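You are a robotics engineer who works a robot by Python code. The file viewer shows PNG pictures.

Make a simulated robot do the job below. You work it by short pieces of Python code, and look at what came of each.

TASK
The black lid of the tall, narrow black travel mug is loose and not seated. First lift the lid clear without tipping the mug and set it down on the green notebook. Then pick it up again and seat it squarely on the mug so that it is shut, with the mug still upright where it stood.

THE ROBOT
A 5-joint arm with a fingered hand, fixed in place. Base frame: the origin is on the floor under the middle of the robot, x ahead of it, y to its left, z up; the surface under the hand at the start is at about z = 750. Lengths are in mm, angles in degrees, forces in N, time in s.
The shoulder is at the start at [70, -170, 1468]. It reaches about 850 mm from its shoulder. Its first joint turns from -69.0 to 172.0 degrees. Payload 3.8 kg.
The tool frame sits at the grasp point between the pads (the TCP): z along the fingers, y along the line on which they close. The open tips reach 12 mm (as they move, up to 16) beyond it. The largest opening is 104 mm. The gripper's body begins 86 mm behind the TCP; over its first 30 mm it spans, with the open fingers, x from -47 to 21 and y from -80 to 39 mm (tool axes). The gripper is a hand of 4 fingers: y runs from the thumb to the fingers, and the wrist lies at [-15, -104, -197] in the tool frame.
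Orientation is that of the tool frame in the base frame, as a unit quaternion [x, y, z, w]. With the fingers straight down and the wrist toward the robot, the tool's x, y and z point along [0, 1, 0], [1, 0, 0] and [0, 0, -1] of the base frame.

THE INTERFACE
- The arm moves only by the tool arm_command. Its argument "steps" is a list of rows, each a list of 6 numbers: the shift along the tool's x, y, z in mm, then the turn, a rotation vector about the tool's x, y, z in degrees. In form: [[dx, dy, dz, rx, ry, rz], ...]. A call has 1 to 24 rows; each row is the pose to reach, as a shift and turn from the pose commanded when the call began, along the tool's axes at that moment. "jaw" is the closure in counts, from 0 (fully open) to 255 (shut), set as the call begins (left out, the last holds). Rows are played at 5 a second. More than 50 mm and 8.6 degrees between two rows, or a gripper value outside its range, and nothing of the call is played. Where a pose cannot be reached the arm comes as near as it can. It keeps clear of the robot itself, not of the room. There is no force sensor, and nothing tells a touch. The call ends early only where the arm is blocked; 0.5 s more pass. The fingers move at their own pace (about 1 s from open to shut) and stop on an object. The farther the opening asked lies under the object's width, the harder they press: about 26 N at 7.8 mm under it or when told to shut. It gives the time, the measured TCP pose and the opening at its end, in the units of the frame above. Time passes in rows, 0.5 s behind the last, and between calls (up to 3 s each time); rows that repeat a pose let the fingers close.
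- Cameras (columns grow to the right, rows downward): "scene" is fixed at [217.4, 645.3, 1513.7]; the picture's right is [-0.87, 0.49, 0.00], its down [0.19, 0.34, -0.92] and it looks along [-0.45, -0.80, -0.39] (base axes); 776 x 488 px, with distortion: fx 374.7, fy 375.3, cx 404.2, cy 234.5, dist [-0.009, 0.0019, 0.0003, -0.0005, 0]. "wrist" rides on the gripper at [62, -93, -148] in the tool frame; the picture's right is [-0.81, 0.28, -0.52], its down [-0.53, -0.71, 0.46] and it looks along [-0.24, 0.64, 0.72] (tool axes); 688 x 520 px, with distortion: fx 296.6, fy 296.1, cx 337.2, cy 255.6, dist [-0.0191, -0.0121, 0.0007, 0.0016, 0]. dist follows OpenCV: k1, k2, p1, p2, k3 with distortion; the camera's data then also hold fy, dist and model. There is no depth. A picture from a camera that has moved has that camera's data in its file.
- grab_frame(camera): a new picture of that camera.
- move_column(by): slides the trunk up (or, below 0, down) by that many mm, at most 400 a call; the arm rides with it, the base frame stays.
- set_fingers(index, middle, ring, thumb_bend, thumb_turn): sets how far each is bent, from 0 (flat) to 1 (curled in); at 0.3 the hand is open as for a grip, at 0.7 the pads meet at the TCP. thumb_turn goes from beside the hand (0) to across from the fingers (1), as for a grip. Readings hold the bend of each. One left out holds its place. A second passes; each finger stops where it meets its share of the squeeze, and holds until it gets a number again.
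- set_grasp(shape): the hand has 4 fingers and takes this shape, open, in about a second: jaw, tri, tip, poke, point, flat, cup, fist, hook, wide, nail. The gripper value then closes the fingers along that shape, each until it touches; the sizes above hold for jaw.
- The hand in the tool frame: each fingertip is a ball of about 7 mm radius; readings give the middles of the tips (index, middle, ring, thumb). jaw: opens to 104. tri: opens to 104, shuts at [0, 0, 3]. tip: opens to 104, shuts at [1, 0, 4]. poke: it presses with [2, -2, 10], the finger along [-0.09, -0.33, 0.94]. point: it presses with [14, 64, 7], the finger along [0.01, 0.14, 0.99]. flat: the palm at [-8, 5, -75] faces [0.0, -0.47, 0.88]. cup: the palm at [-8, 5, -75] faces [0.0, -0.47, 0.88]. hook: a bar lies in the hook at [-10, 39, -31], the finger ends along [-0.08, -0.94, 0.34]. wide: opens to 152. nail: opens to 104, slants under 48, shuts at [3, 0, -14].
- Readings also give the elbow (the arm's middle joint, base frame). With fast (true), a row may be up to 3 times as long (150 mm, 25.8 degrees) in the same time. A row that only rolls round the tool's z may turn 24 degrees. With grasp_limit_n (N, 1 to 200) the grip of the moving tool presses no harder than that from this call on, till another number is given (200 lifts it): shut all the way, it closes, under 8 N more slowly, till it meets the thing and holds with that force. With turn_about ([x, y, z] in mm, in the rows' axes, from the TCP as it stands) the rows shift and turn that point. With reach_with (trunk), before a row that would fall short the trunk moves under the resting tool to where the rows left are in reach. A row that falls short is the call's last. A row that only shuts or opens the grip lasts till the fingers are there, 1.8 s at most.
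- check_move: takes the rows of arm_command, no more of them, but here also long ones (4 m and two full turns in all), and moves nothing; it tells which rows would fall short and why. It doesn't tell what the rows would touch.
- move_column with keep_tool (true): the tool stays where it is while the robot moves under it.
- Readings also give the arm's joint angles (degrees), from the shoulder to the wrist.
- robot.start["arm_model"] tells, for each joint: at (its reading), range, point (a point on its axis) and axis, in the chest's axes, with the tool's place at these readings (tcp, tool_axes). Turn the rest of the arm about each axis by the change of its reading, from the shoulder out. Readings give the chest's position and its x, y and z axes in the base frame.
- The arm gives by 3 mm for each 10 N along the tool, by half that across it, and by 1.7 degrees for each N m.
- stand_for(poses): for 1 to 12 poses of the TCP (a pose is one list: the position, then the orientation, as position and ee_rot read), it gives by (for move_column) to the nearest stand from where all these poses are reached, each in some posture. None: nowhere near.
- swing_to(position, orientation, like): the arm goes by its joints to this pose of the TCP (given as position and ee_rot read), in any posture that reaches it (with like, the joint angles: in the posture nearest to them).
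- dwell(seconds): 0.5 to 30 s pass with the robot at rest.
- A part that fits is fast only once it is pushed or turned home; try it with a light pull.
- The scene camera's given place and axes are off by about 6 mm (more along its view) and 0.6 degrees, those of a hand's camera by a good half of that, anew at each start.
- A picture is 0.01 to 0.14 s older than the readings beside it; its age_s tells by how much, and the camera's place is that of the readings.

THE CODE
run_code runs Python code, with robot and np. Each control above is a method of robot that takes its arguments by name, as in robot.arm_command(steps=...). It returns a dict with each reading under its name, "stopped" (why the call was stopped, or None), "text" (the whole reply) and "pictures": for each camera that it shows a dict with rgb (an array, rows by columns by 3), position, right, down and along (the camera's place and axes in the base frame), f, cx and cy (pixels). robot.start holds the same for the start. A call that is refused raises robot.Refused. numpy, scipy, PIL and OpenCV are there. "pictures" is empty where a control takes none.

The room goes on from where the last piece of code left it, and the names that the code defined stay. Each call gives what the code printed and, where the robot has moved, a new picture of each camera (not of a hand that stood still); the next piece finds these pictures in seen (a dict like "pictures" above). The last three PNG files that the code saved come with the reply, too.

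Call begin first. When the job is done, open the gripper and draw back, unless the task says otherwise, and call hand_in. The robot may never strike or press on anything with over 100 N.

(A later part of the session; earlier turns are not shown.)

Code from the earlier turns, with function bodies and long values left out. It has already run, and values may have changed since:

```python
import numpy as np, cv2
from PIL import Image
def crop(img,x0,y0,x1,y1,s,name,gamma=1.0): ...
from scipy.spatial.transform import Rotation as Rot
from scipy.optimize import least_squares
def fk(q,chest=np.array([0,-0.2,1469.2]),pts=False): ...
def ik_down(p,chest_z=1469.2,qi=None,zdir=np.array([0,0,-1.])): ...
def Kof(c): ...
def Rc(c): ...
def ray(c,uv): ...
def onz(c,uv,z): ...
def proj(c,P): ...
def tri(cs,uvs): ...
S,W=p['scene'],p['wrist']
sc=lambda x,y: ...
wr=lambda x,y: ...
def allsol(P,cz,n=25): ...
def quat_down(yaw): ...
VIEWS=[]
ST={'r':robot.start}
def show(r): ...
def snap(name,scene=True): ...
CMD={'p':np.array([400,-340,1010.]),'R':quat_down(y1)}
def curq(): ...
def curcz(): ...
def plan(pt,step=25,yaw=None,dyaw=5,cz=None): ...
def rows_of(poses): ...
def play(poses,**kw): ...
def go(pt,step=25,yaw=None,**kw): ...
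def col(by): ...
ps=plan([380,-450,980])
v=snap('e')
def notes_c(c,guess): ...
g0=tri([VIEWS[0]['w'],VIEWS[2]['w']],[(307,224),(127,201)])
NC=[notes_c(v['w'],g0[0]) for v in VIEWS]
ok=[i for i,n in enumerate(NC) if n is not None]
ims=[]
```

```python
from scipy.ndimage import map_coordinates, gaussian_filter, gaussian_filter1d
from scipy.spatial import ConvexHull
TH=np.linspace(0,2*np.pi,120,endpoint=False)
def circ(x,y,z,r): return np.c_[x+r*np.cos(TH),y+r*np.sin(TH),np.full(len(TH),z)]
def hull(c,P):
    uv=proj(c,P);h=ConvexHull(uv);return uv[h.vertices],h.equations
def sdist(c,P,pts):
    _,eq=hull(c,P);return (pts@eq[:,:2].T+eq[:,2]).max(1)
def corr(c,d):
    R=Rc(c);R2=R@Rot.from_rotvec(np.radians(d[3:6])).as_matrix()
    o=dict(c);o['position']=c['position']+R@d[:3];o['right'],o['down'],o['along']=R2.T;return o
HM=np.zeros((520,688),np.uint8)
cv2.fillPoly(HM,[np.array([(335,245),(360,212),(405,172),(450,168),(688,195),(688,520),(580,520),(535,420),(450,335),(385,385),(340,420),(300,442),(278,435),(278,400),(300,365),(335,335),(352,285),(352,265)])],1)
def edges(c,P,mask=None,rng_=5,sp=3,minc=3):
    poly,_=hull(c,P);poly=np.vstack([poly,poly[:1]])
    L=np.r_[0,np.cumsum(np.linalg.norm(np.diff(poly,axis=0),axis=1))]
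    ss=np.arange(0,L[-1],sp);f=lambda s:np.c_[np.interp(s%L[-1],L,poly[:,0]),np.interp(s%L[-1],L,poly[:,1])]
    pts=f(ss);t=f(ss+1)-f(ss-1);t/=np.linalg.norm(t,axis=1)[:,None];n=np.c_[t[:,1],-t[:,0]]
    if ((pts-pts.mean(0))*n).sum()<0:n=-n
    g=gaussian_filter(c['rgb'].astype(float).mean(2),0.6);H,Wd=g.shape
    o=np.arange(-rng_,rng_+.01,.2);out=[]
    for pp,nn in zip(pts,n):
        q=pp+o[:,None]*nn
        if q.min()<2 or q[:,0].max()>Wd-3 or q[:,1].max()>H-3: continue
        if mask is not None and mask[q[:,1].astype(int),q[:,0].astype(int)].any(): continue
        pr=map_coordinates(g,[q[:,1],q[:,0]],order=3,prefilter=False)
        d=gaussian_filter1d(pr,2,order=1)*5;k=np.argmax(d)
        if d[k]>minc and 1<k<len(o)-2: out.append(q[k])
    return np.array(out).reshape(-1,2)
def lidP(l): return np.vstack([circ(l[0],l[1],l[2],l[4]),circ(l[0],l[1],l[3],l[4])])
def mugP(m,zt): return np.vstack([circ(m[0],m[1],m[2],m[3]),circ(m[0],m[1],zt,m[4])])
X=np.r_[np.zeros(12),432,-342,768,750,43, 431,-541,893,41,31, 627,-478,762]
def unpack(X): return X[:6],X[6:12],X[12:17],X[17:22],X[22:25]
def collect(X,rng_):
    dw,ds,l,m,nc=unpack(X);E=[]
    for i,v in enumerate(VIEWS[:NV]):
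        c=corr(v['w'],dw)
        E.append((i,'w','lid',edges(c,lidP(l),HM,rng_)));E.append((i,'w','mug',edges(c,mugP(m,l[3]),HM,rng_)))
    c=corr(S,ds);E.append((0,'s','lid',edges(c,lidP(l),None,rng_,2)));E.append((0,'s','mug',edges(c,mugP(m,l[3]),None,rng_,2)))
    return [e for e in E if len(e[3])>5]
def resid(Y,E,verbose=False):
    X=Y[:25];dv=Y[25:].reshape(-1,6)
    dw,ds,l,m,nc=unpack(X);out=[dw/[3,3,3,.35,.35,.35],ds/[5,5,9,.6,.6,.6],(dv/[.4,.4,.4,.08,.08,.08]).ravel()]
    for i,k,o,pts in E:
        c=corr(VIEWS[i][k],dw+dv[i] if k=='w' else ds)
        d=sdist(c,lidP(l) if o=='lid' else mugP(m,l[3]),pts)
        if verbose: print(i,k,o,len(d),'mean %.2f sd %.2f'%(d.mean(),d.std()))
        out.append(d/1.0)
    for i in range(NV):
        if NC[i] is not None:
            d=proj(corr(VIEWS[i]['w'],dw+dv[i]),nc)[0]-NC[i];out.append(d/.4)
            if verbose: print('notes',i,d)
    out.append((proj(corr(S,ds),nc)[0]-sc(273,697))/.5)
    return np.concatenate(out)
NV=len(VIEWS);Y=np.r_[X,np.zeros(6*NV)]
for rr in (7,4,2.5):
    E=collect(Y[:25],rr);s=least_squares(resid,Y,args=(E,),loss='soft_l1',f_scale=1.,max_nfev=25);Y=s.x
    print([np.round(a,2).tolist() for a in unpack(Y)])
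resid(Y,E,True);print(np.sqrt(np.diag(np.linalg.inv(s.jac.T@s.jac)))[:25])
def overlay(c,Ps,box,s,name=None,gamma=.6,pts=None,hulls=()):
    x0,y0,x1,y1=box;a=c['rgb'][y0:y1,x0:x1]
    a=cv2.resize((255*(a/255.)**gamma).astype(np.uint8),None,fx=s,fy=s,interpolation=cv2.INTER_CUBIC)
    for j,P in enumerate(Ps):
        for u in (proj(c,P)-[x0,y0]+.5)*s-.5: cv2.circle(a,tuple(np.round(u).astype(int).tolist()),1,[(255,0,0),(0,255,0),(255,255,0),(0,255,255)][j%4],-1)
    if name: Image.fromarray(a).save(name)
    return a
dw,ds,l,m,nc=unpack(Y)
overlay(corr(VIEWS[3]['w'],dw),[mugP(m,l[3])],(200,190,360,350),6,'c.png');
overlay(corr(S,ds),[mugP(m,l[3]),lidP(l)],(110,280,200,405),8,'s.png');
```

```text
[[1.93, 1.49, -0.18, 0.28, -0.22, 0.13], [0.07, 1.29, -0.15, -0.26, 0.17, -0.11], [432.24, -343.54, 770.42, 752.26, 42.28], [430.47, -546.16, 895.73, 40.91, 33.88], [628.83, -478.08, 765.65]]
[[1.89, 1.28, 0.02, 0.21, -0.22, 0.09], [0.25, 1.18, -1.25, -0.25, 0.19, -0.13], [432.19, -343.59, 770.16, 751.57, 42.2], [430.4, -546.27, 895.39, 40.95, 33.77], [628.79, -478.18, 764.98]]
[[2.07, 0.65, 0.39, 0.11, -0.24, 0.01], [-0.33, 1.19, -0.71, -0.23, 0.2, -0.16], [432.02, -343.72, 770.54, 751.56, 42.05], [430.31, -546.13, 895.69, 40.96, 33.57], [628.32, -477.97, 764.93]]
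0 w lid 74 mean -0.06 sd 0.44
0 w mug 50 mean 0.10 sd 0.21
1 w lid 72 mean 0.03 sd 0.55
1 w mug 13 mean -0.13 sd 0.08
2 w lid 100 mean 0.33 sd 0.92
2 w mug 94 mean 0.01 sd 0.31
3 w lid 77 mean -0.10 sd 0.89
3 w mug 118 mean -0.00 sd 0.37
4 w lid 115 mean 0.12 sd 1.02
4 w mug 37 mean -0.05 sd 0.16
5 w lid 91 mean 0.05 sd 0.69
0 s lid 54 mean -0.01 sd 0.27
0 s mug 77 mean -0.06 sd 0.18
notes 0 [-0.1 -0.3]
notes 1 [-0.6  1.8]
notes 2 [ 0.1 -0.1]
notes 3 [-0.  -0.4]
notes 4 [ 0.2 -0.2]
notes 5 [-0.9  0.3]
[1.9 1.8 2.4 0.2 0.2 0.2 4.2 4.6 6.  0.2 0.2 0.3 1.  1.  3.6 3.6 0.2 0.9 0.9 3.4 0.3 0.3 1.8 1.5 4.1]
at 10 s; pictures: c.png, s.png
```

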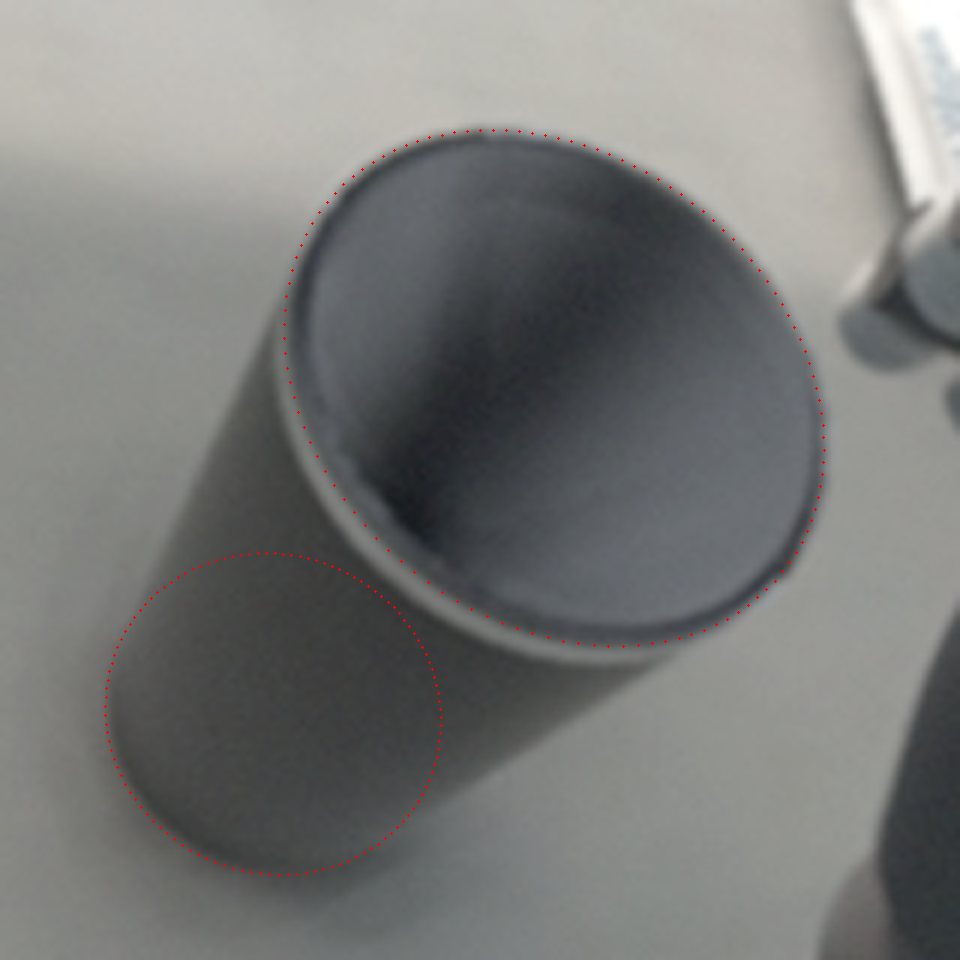

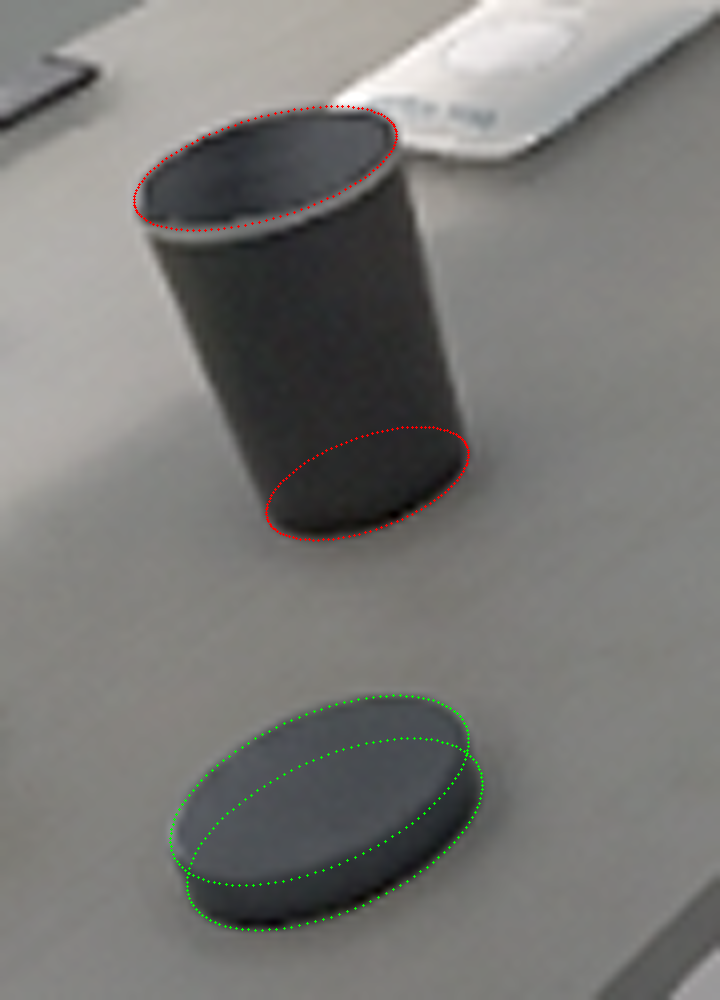

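```python
LID=l.copy();MUG=m.copy();DW=dw.copy();DS=ds.copy()
def tcp_for(c_xy,z,off,cz=None):
    # TCP such that tool point (off x,y) lies over c_xy
    cz=curcz() if cz is None else cz
    P=np.array([c_xy[0],c_xy[1],z],float)
    for k in range(4):
        q,y,e=ik_down(P,cz,curq());o=quat_down(y).apply([off[0],off[1],0])
        P[:2]=np.array(c_xy[:2])-o[:2]
    return P,y,e
P,y,e=tcp_for(LID,930,[-6,0]);print(P,y,e)
go(P);col(-110);r=robot.dwell(seconds=.5);show(r);v=snap('f')
overlay(corr(v['w'],DW),[lidP(LID)],(200,200,460,460),4,'c.png');
```

```text
[ 435.  -338.5  930. ] -29.826352773305352 2.3999999054780143e-05
t 11.1 stop None pos [436.4, -338.2, 929.3] zaxis [-0.003, -0.002, -1.0] yaw -29.6 open 103.9 q [-8.1, 22.5, 0.0, 96.3, 0.0, -57.3, 39.1] chest [0.8, -0.2, 1480.4]
   err [ 1.4  0.3 -0.7]
t 12.9 stop None pos [437.5, -339.1, 819.7] zaxis [-0.002, -0.001, -1.0] yaw -29.7 open 103.9 q [-8.0, 22.5, 0.0, 95.6, 0.0, -56.7, 39.1] chest [0.3, -1.0, 1374.2]
   err [ 2.5 -0.6 -0.3]
t 13.4 stop None pos [437.7, -339.0, 819.4] zaxis [-0.002, -0.001, -1.0] yaw -29.7 open 103.9 q [-7.9, 22.5, 0.0, 95.5, 0.0, -56.6, 39.0] chest [0.4, -1.0, 1374.3]
at 13 s; pictures: scene, wrist, c.png
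```

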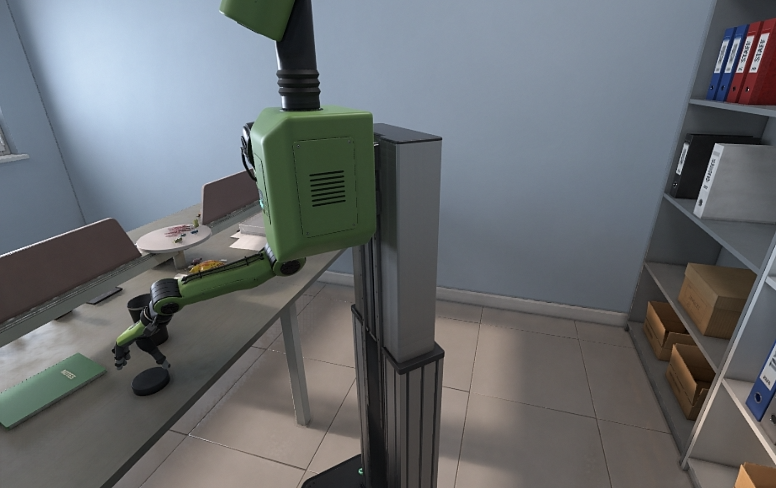

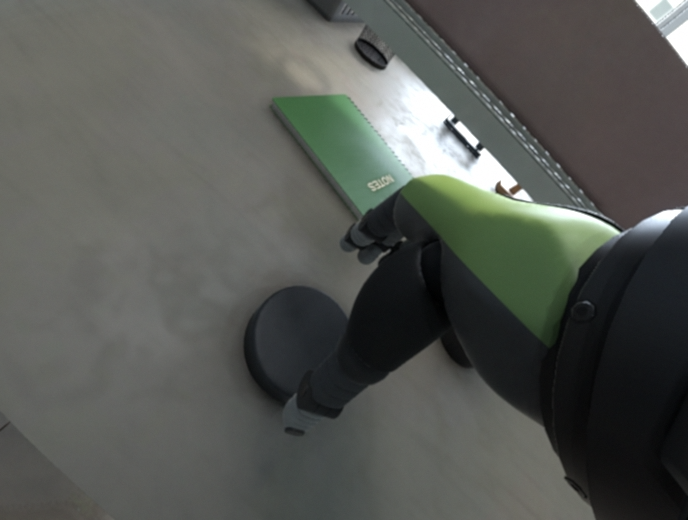

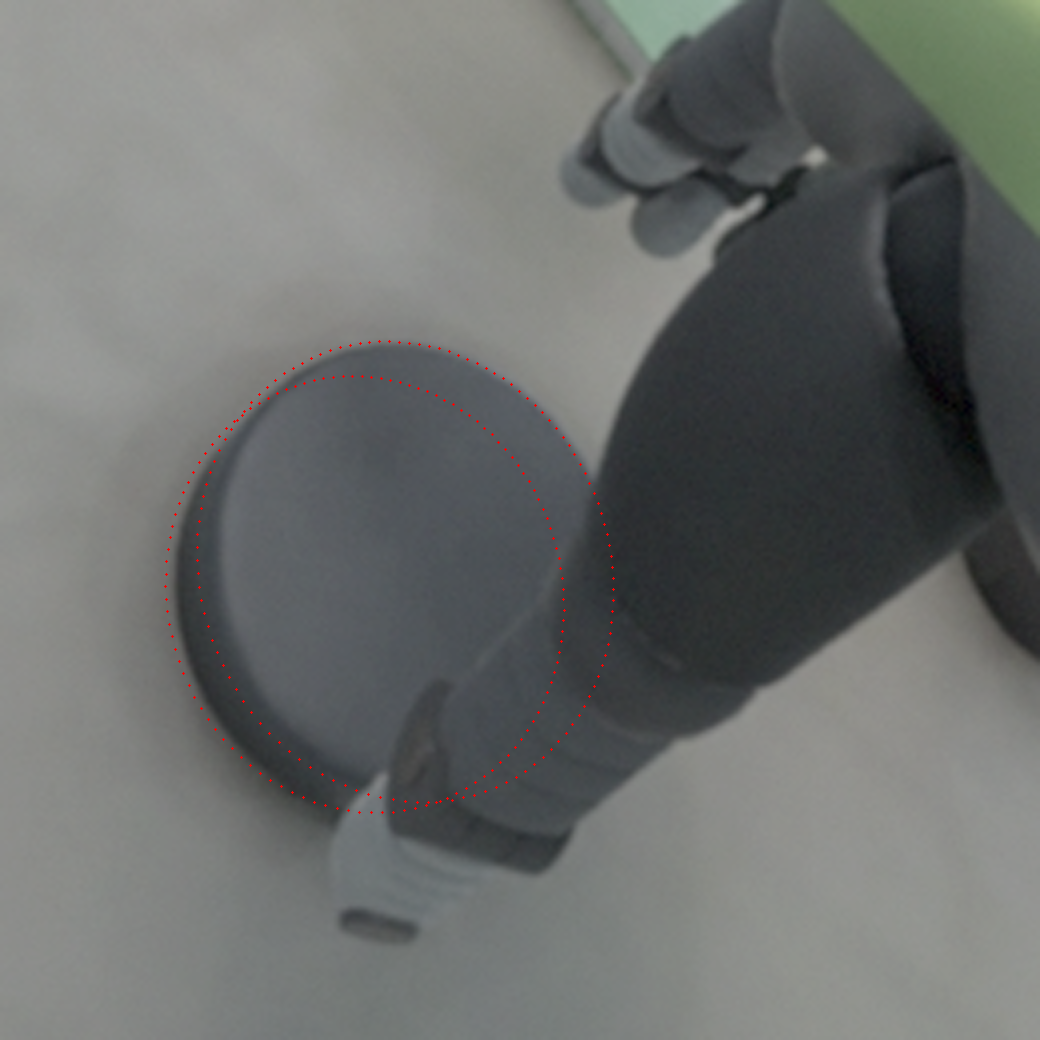

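```python
BEV=2.0
def lidP(l): return np.vstack([circ(l[0],l[1],l[2],l[4]-BEV),circ(l[0],l[1],l[2]-BEV,l[4]),circ(l[0],l[1],l[3],l[4])])
NV=len(VIEWS);NC+= [None]*(NV-len(NC));Y=np.r_[Y,np.zeros(25+6*NV-len(Y))]
for rr in (4,2.5):
    E=collect(Y[:25],rr);s=least_squares(resid,Y,args=(E,),loss='soft_l1',f_scale=1.,max_nfev=25);Y=s.x
    print([np.round(a,2).tolist() for a in unpack(Y)])
resid(Y,E,True);print(np.round(Y[25:].reshape(-1,6),2).tolist())
dw,ds,l,m,nc=unpack(Y)
c=corr(VIEWS[-1]['w'],dw)
Rr=Rot.from_quat(ST['r']['ee_rot']);tips=Rr.apply(ST['r']['fingertips'])+ST['r']['position']
def ball(c,P,r=7):
    d=P-c['position'];d/=np.linalg.norm(d);a=np.cross(d,[0,0,1]);a/=np.linalg.norm(a);b=np.cross(d,a)
    return P+r*(np.outer(np.cos(TH[::4]),a)+np.outer(np.sin(TH[::4]),b))
overlay(c,[lidP(l),np.vstack([ball(c,t) for t in tips])],(200,200,460,460),4,'c.png');
c=corr(VIEWS[-1]['s'],ds)
overlay(c,[lidP(l),np.vstack([ball(c,t) for t in tips])],(100,320,190,405),10,'s.png');
```

```text
[[2.99, 0.34, 0.65, 0.16, -0.28, 0.01], [-1.84, 1.15, 4.1, -0.22, 0.13, -0.13], [431.74, -344.58, 774.01, 754.23, 42.01], [430.13, -546.0, 897.43, 40.63, 33.5], [627.52, -478.38, 766.74]]
[[2.72, 0.15, 0.75, 0.12, -0.23, -0.02], [-2.42, 0.94, 4.66, -0.21, 0.13, -0.16], [431.64, -344.57, 774.31, 754.33, 41.92], [430.09, -545.86, 897.44, 40.72, 33.41], [627.13, -478.14, 766.98]]
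0 w lid 74 mean -0.03 sd 0.46
0 w mug 50 mean 0.13 sd 0.18
1 w lid 75 mean 0.12 sd 0.62
1 w mug 13 mean -0.12 sd 0.10
2 w lid 100 mean 0.29 sd 0.89
2 w mug 93 mean -0.02 sd 0.25
3 w lid 75 mean -0.15 sd 0.87
3 w mug 118 mean -0.01 sd 0.35
4 w lid 112 mean 0.18 sd 1.13
4 w mug 37 mean 0.01 sd 0.16
5 w lid 91 mean 0.05 sd 0.79
6 w lid 71 mean -0.01 sd 0.33
6 w mug 16 mean -0.04 sd 0.48
0 s lid 54 mean 0.03 sd 0.28
0 s mug 77 mean -0.03 sd 0.23
notes 0 [-0.1 -0.2]
notes 1 [-0.6  1.9]
notes 2 [ 0.2 -0.1]
notes 3 [-0.1 -0.5]
notes 4 [ 0.1 -0.1]
notes 5 [-0.9  0.2]
[[0.22, -0.13, -0.12, 0.07, 0.03, 0.01], [-0.02, -0.12, 0.33, 0.04, -0.01, -0.01], [0.14, -0.09, 0.21, 0.04, 0.16, 0.04], [-0.08, -0.07, -0.43, 0.01, -0.05, -0.05], [0.23, 0.4, -0.03, -0.19, 0.07, 0.01], [-0.2, 0.21, -0.03, -0.09, -0.11, -0.04], [-0.25, -0.07, 0.04, 0.01, -0.05, 0.03]]
at 13 s; pictures: c.png, s.png
```

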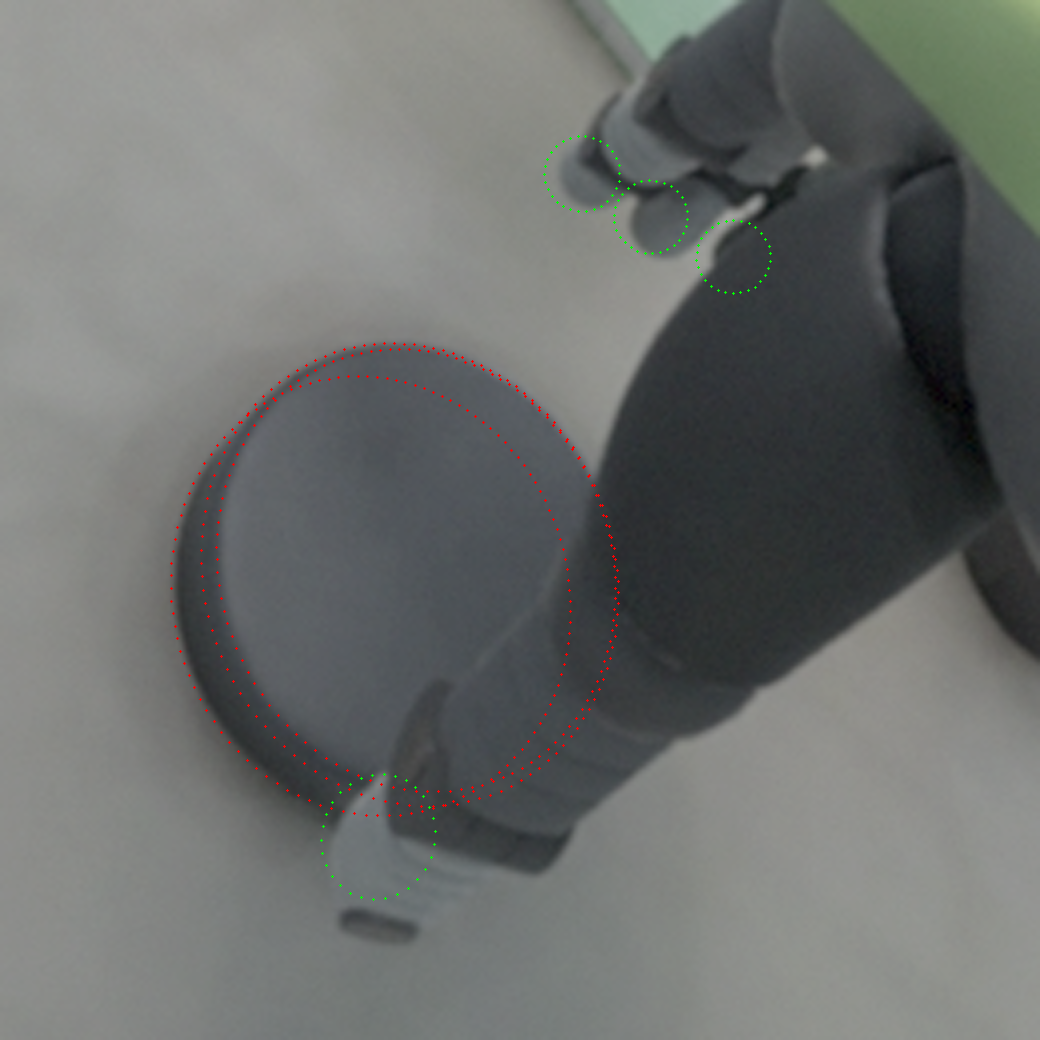

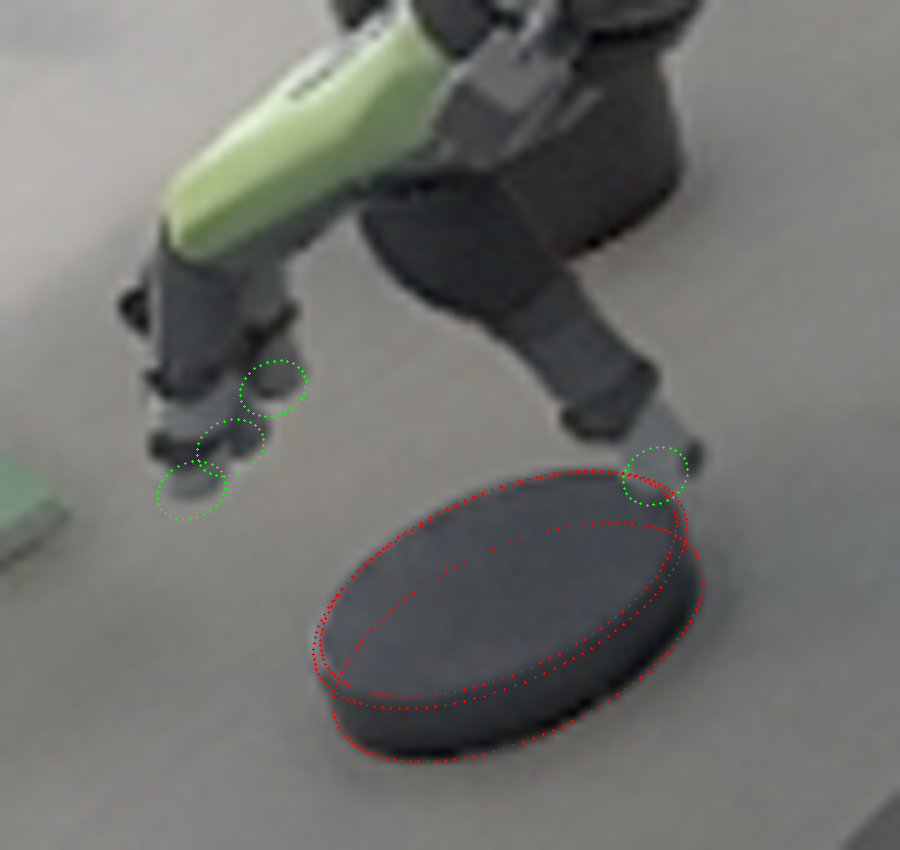

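```python
_res=resid
def resid2(Y,E,verbose=False): return np.r_[_res(Y,E,verbose),(Y[15]-750.3)/.5]
s=least_squares(resid2,Y,args=(E,),loss='soft_l1',f_scale=1.,max_nfev=25);Y=s.x
print([np.round(a,2).tolist() for a in unpack(Y)])
DW,DS,LID,MUG,NCP=[a.copy() for a in unpack(Y)]
def anchor():
    CMD['p']=np.array(ST['r']['position']);CMD['R']=Rot.from_quat(ST['r']['ee_rot'])
def gom(pt,step=25,yaw=None,**kw):
    anchor();return go(pt,step,yaw,**kw)
P,y,e=tcp_for(LID,785,[-6,0]);print(P,y,e)
gom(P,12);r=robot.dwell(seconds=.5);show(r);v=snap('g')
def tipsP():
    Rr=Rot.from_quat(ST['r']['ee_rot']);return Rr.apply(ST['r']['fingertips'])+ST['r']['position']
def both(v,Ps,wbox=(200,200,460,460),sbox=(100,320,190,405),ws=4,ss=10):
    c=corr(v['w'],DW);overlay(c,Ps+[np.vstack([ball(c,t) for t in tipsP()])],wbox,ws,'c.png')
    c=corr(v['s'],DS);overlay(c,Ps+[np.vstack([ball(c,t) for t in tipsP()])],sbox,ss,'s.png')
both(v,[lidP(LID)])
```

```text
[[0.83, 1.65, 3.21, 0.11, -0.24, -0.01], [-2.01, 1.71, 4.03, -0.28, 0.15, -0.23], [431.79, -344.46, 770.45, 750.37, 41.97], [430.21, -546.0, 893.68, 40.77, 33.46], [627.6, -478.27, 762.91]]
[ 434.5 -339.1  785. ] -27.260569376839015 2.3999999054780194e-05
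t 15.0 stop None pos [434.2, -339.5, 786.0] zaxis [-0.001, 0.002, -1.0] yaw -27.5 open 103.9 q [-7.4, 20.8, 0.0, 88.2, 0.0, -49.1, 36.1] chest [0.4, -1.0, 1374.3]
   err [-0.3 -0.4  1. ]
t 15.5 stop None pos [434.3, -339.5, 786.1] zaxis [-0.001, 0.002, -1.0] yaw -27.5 open 103.9 q [-7.4, 20.9, 0.0, 88.2, 0.0, -49.1, 36.1] chest [0.4, -1.0, 1374.3]
at 16 s; pictures: scene, wrist, c.png, s.png
```

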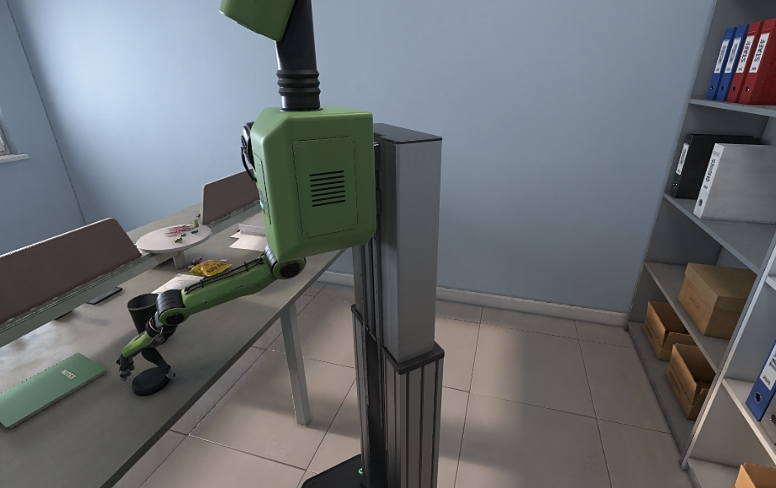

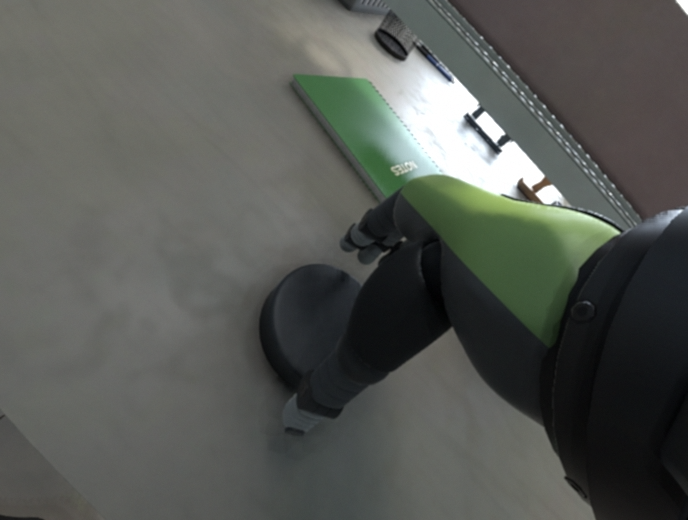

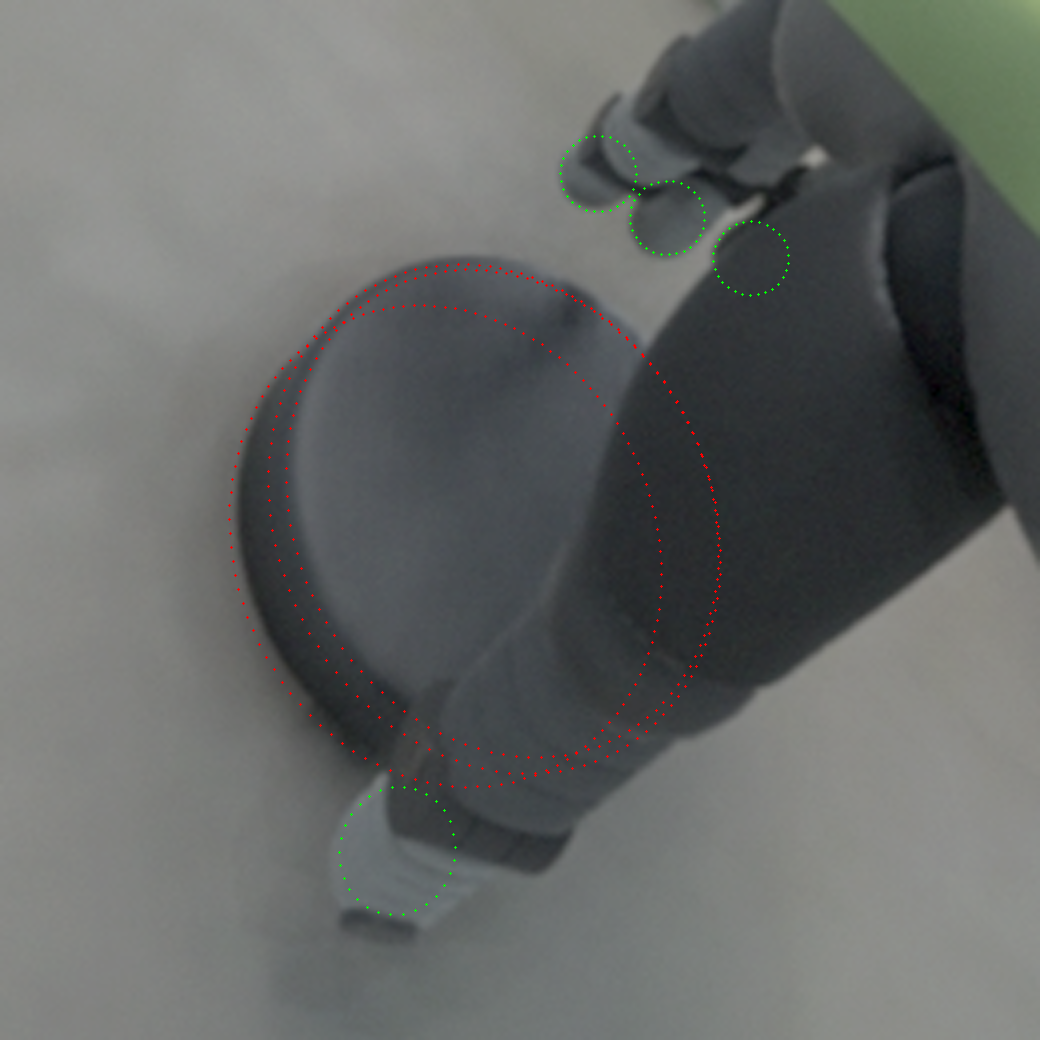

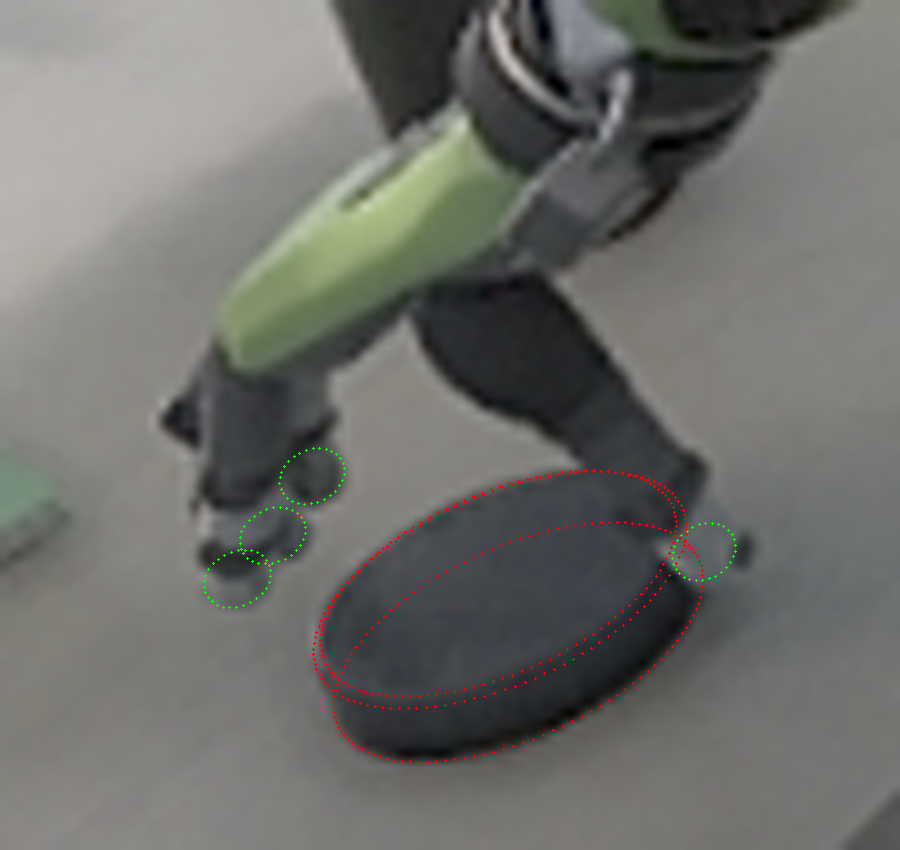

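```python
P,y,e=tcp_for(LID+[0.3,-1,0,0,0],765.5,[-6,0]);print(P,y,e)
gom(P,5)
r=robot.arm_command(steps=[[0]*6]*8,jaw=255,grasp_limit_n=10);show(r);print(r['text'])
v=snap('h');both(v,[lidP(LID)])
```

```text
[ 434.7 -340.1  765.5] -26.286826912879356 2.3999998988167435e-05
t 16.8 stop None pos [433.7, -341.1, 766.2] zaxis [0.005, 0.003, -1.0] yaw -26.4 open 103.9 q [-6.6, 20.1, 0.0, 83.1, 0.0, -44.0, 34.6] chest [0.5, -0.9, 1374.3]
   err [-1.  -1.   0.7]
t 19.4 stop None pos [433.9, -340.9, 766.7] zaxis [0.005, 0.003, -1.0] yaw -26.4 open 76.1 q [-6.6, 20.1, 0.0, 83.2, 0.0, -44.0, 34.6] chest [0.4, -1.0, 1374.3]
t: 19.4
position: [433.9, -340.9, 766.7]
ee_rot: [0.85, 0.527, 0.003, 0.0]
opening: 76.1
shape: jaw
bend: [0.41, 0.4, 0.45, 0.41, 0.99]
fingertips: [[5.9, 44.8, 4.2], [-11.4, 46.1, 3.3], [-28.2, 41.2, 0.0], [-0.3, -45.2, 2.8]]
joint angles: [-6.6, 20.1, 0.0, 83.2, 0.0, -44.0, 34.6]
elbow: [62.5, -283.4, 1051.4]
joints allow a turn about the tool's z of: [0.0, 0.0]
trunk travel left (down, up): [-825.0, 115.0]
chest position: [0.4, -1.0, 1374.3]
chest axes: [[1.0, 0.0, 0.0], [0.0, 1.0, 0.0002], [0.0, -0.0002, 1.0]]
at 19 s; pictures: scene, wrist, c.png, s.png
```

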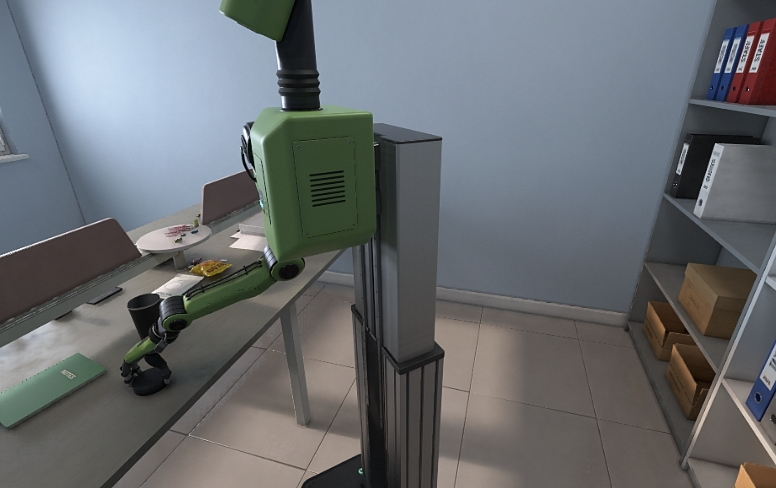

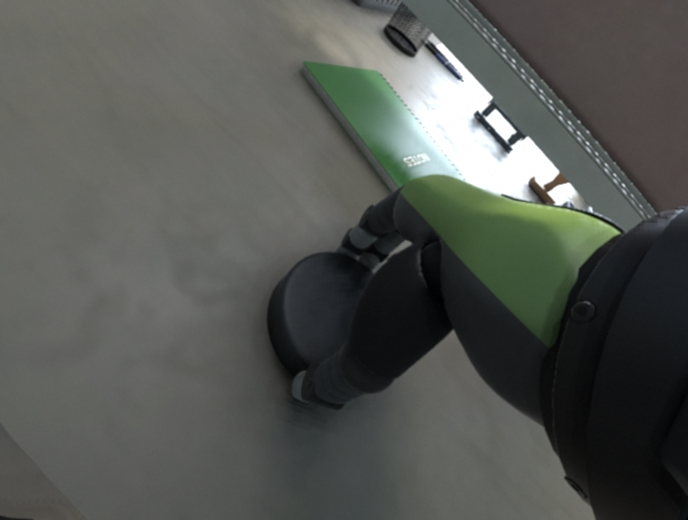

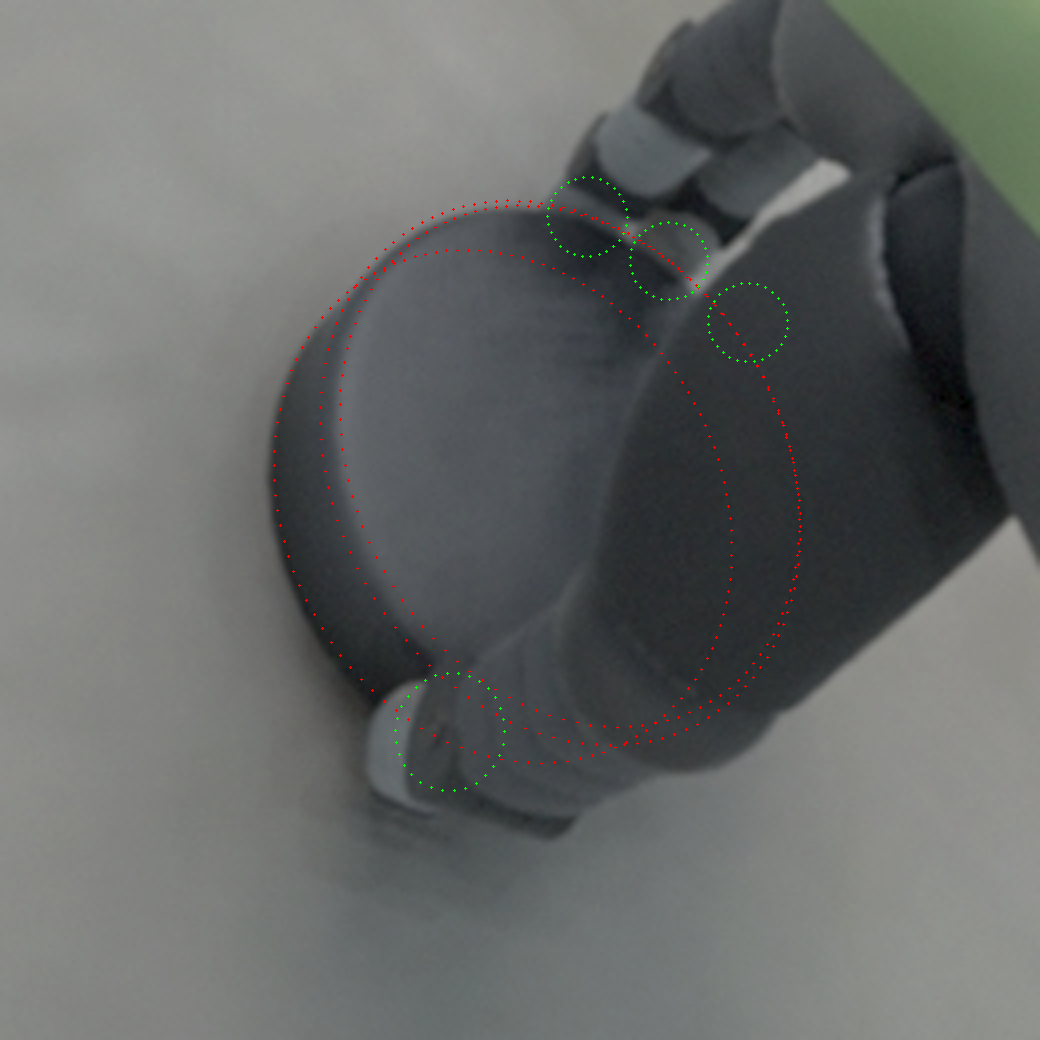

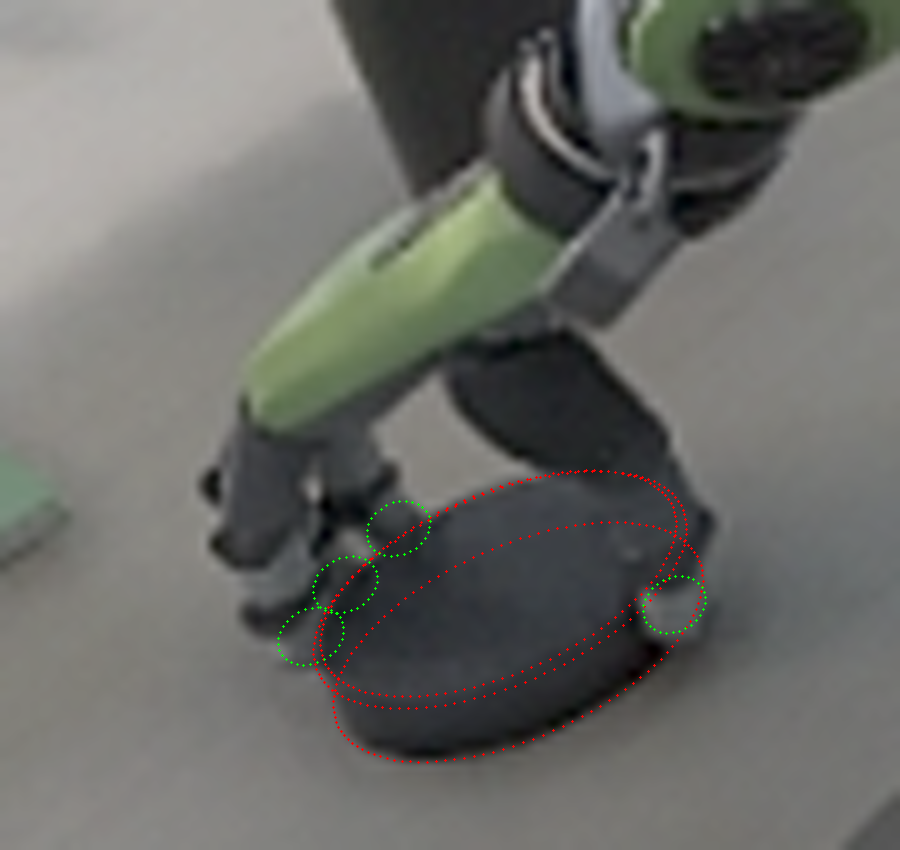

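```python
G1=dict(pos=np.array(r['position']),rot=r['ee_rot'])
gom(np.array(r['position'])+[0,0,60],6);r=robot.dwell(seconds=.5);show(r);print(r['fingertips'])
v=snap('i')
def lidL(L):
    # L: centre of top (tool xyz), tilt rx, ry (deg), r, h -> points in tool frame
    P=np.vstack([circ(0,0,0,L[5]-BEV),circ(0,0,BEV,L[5]),circ(0,0,L[6],L[5])])
    return Rot.from_rotvec(np.radians([L[3],L[4],0])).apply(P)+L[:3]
def toW(P,v): return Rot.from_quat(v['rot']).apply(P)+v['pos']
L=np.array([-6,0,-3.8,0,0,42,20.])
both(v,[toW(lidL(L),v)],sbox=(95,300,185,385))
```

```text
t 22.3 stop None pos [433.4, -339.5, 824.1] zaxis [-0.001, -0.003, -1.0] yaw -29.9 open 75.2 q [-8.4, 22.8, 0.0, 96.8, 0.0, -57.7, 39.5] chest [0.4, -1.0, 1374.3]
   err [-0.5  1.4 -2.6]
t 22.8 stop None pos [433.3, -339.5, 824.0] zaxis [-0.001, -0.003, -1.0] yaw -29.9 open 75.1 q [-8.5, 22.8, 0.0, 96.8, 0.0, -57.7, 39.5] chest [0.4, -1.0, 1374.3]
[[4.7, 45.4, 3.9], [-11.4, 46.1, 3.3], [-27.7, 39.6, -0.3], [1.8, -45.1, 2.8]]
at 23 s; pictures: scene, wrist, c.png, s.png
```

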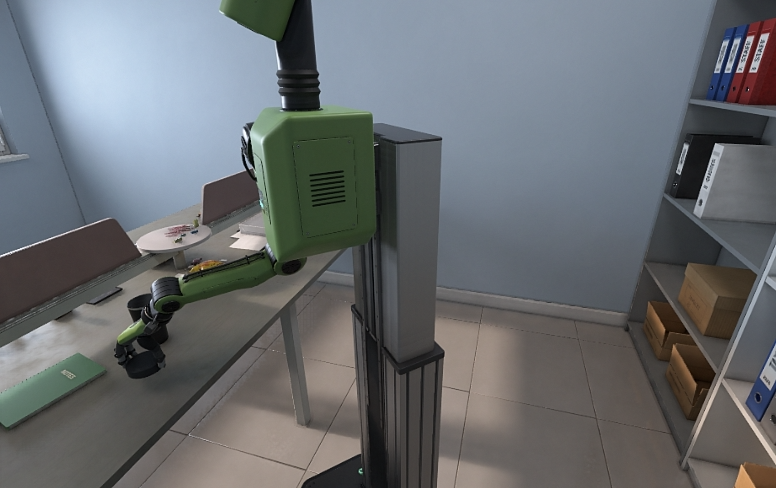

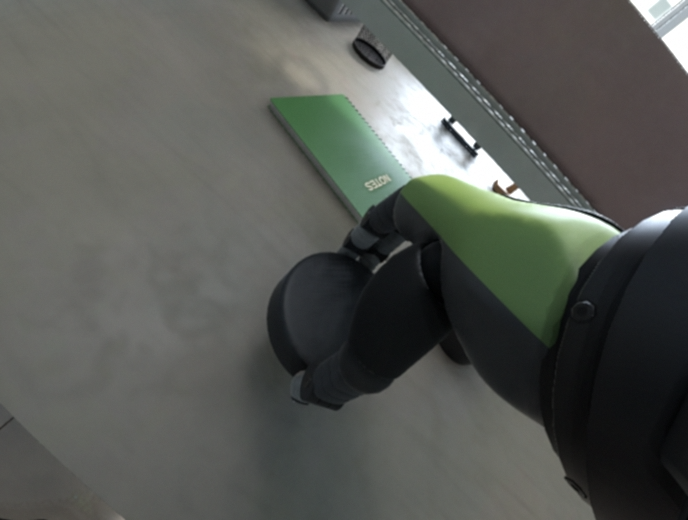

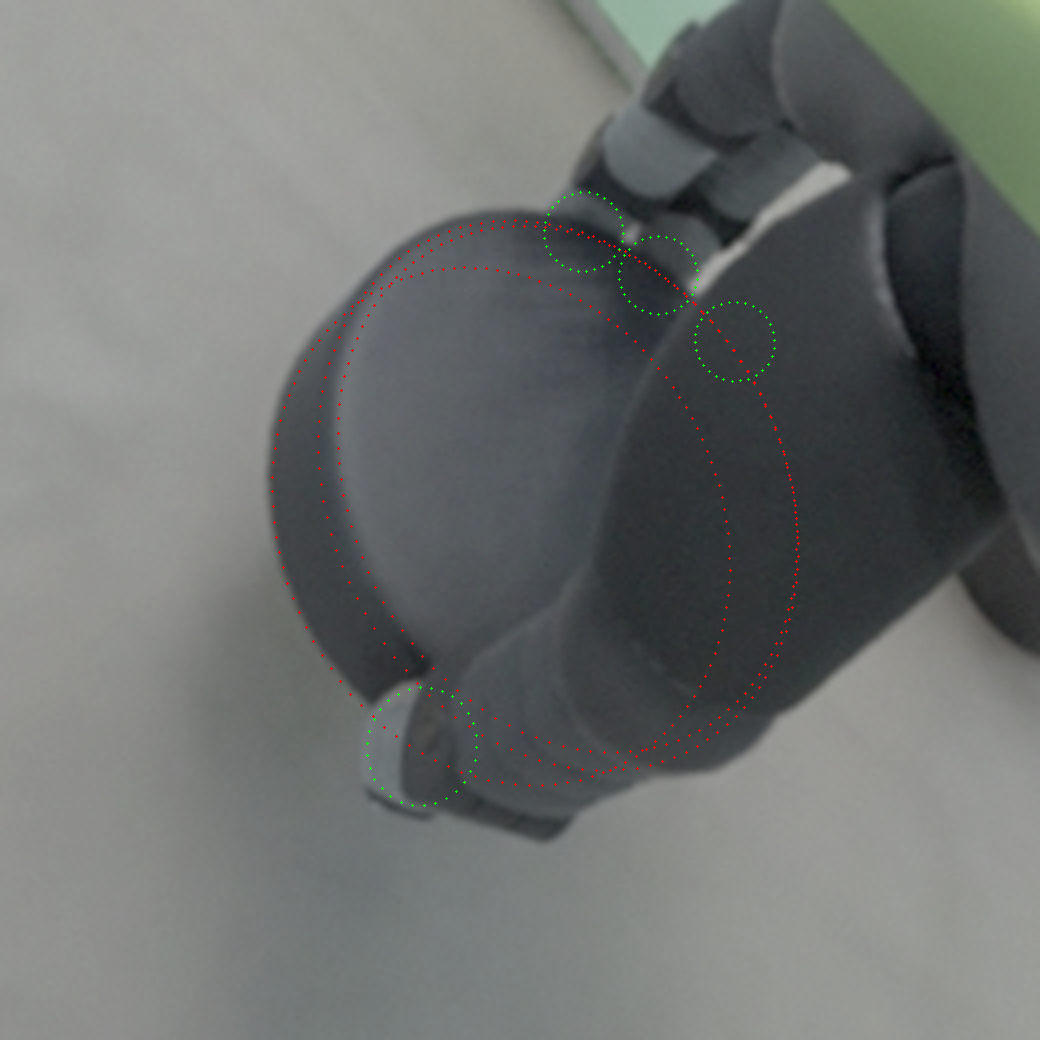

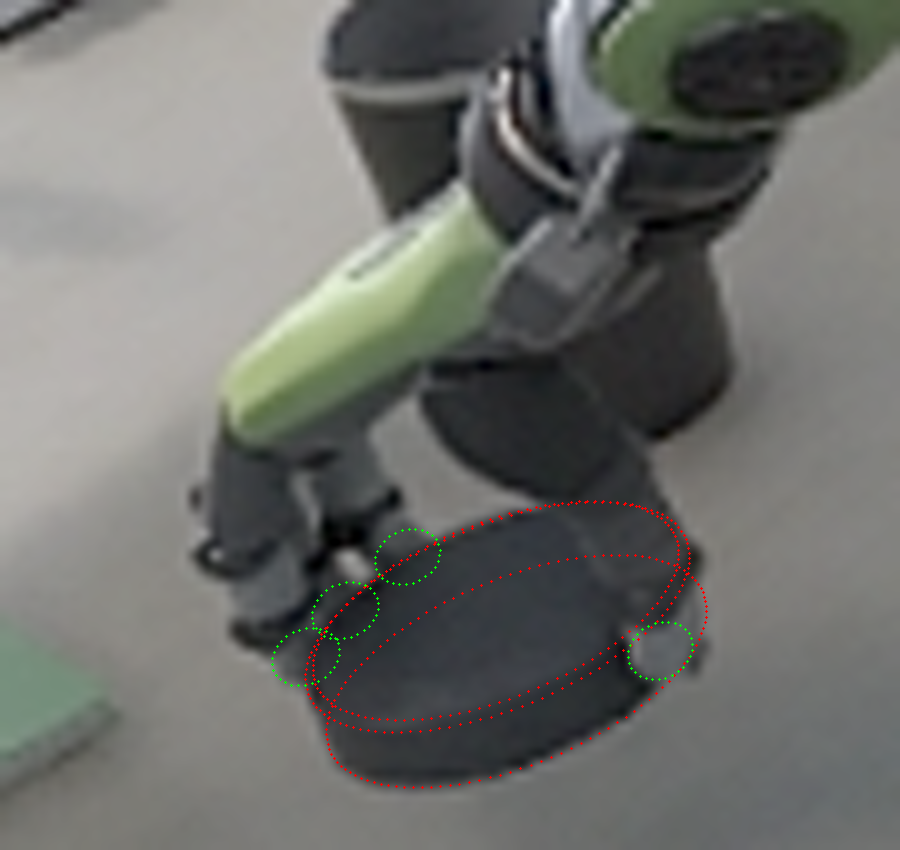

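```python
np.set_printoptions(precision=2)
Rref=None
for v in VIEWS:
    Rt=Rot.from_quat(v['rot']);c=v['w']
    pc=Rt.inv().apply(c['position']-v['pos']);Rct=Rt.inv()*Rot.from_matrix(Rc(c))
    if Rref is None:Rref=Rct
    rr=v.get('r',robot.start)
    pf,Rf=fk(np.array(rr['joint angles']),np.array(rr['chest position']))
    print(v['name'],pc,np.degrees((Rct*Rref.inv()).as_rotvec()),'tcp px',proj(c,v['pos'])[0],'fk-read',pf-v['pos'],np.degrees((Rot.from_matrix(Rf)*Rt.inv()).as_rotvec()))
for k in range(3):
    c=robot.grab_frame(camera='wrist')['pictures']['wrist'];print(c['position'],c['along']*100)
print(seen['wrist']['position'],seen['wrist']['along']*100)
```

```text
start [  61.2  -92.1 -147.1] [0. 0. 0.] tcp px [335.34 311.13] fk-read [ 1.31 -0.81  0.91] [-0.01 -0.    0.  ]
a [  61.36  -93.79 -148.49] [0.05 0.03 0.12] tcp px [335.22 309.22] fk-read [-0.86  1.21  1.74] [-0.01  0.01  0.04]
b [  63.44  -96.22 -149.49] [-0.15 -0.1   0.01] tcp px [337.3  309.09] fk-read [-0.01  1.67  0.9 ] [-0.15  0.03  0.02]
c [  62.55  -93.01 -148.4 ] [0.04 0.01 0.12] tcp px [336.4  311.17] fk-read [1.27 0.62 0.89] [-0.02  0.05 -0.04]
d [  62.69  -91.63 -148.92] [-0.03  0.05  0.18] tcp px [335.42 313.61] fk-read [0.27 0.49 0.73] [ 0.06 -0.07 -0.08]
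e [  61.74  -93.29 -149.  ] [-0.11 -0.06  0.09] tcp px [334.31 311.06] fk-read [-1.07  0.89  0.04] [-0.03  0.02 -0.05]
f [  60.46  -94.85 -149.31] [-0.12  0.11 -0.08] tcp px [334.09 308.91] fk-read [-0.83 -0.76  1.73] [ 0.03 -0.1   0.11]
g [  62.4   -93.39 -149.18] [-0.04 -0.08 -0.13] tcp px [335.54 311.82] fk-read [-0.84 -0.33  0.39] [-0.07  0.08  0.03]
h [  62.6   -94.66 -146.58] [-0.09  0.02 -0.11] tcp px [338.83 309.25] fk-read [ 0.08 -0.44  0.22] [-0.16 -0.05  0.09]
i [  62.31  -91.44 -148.84] [0.05 0.13 0.03] tcp px [335.69 313.7 ] fk-read [-0.32  0.03  0.49] [ 0.1   0.22 -0.01]
[ 385.2 -239.5  972.6] [ 43.7  -53.28 -72.46]
[ 385.2 -239.5  972.6] [ 43.7  -53.28 -72.46]
[ 385.2 -239.5  972.6] [ 43.7  -53.28 -72.46]
[ 385.2 -239.5  972.6] [ 43.7  -53.28 -72.46]
at 23 s; pictures: none, as the robot has not moved
```

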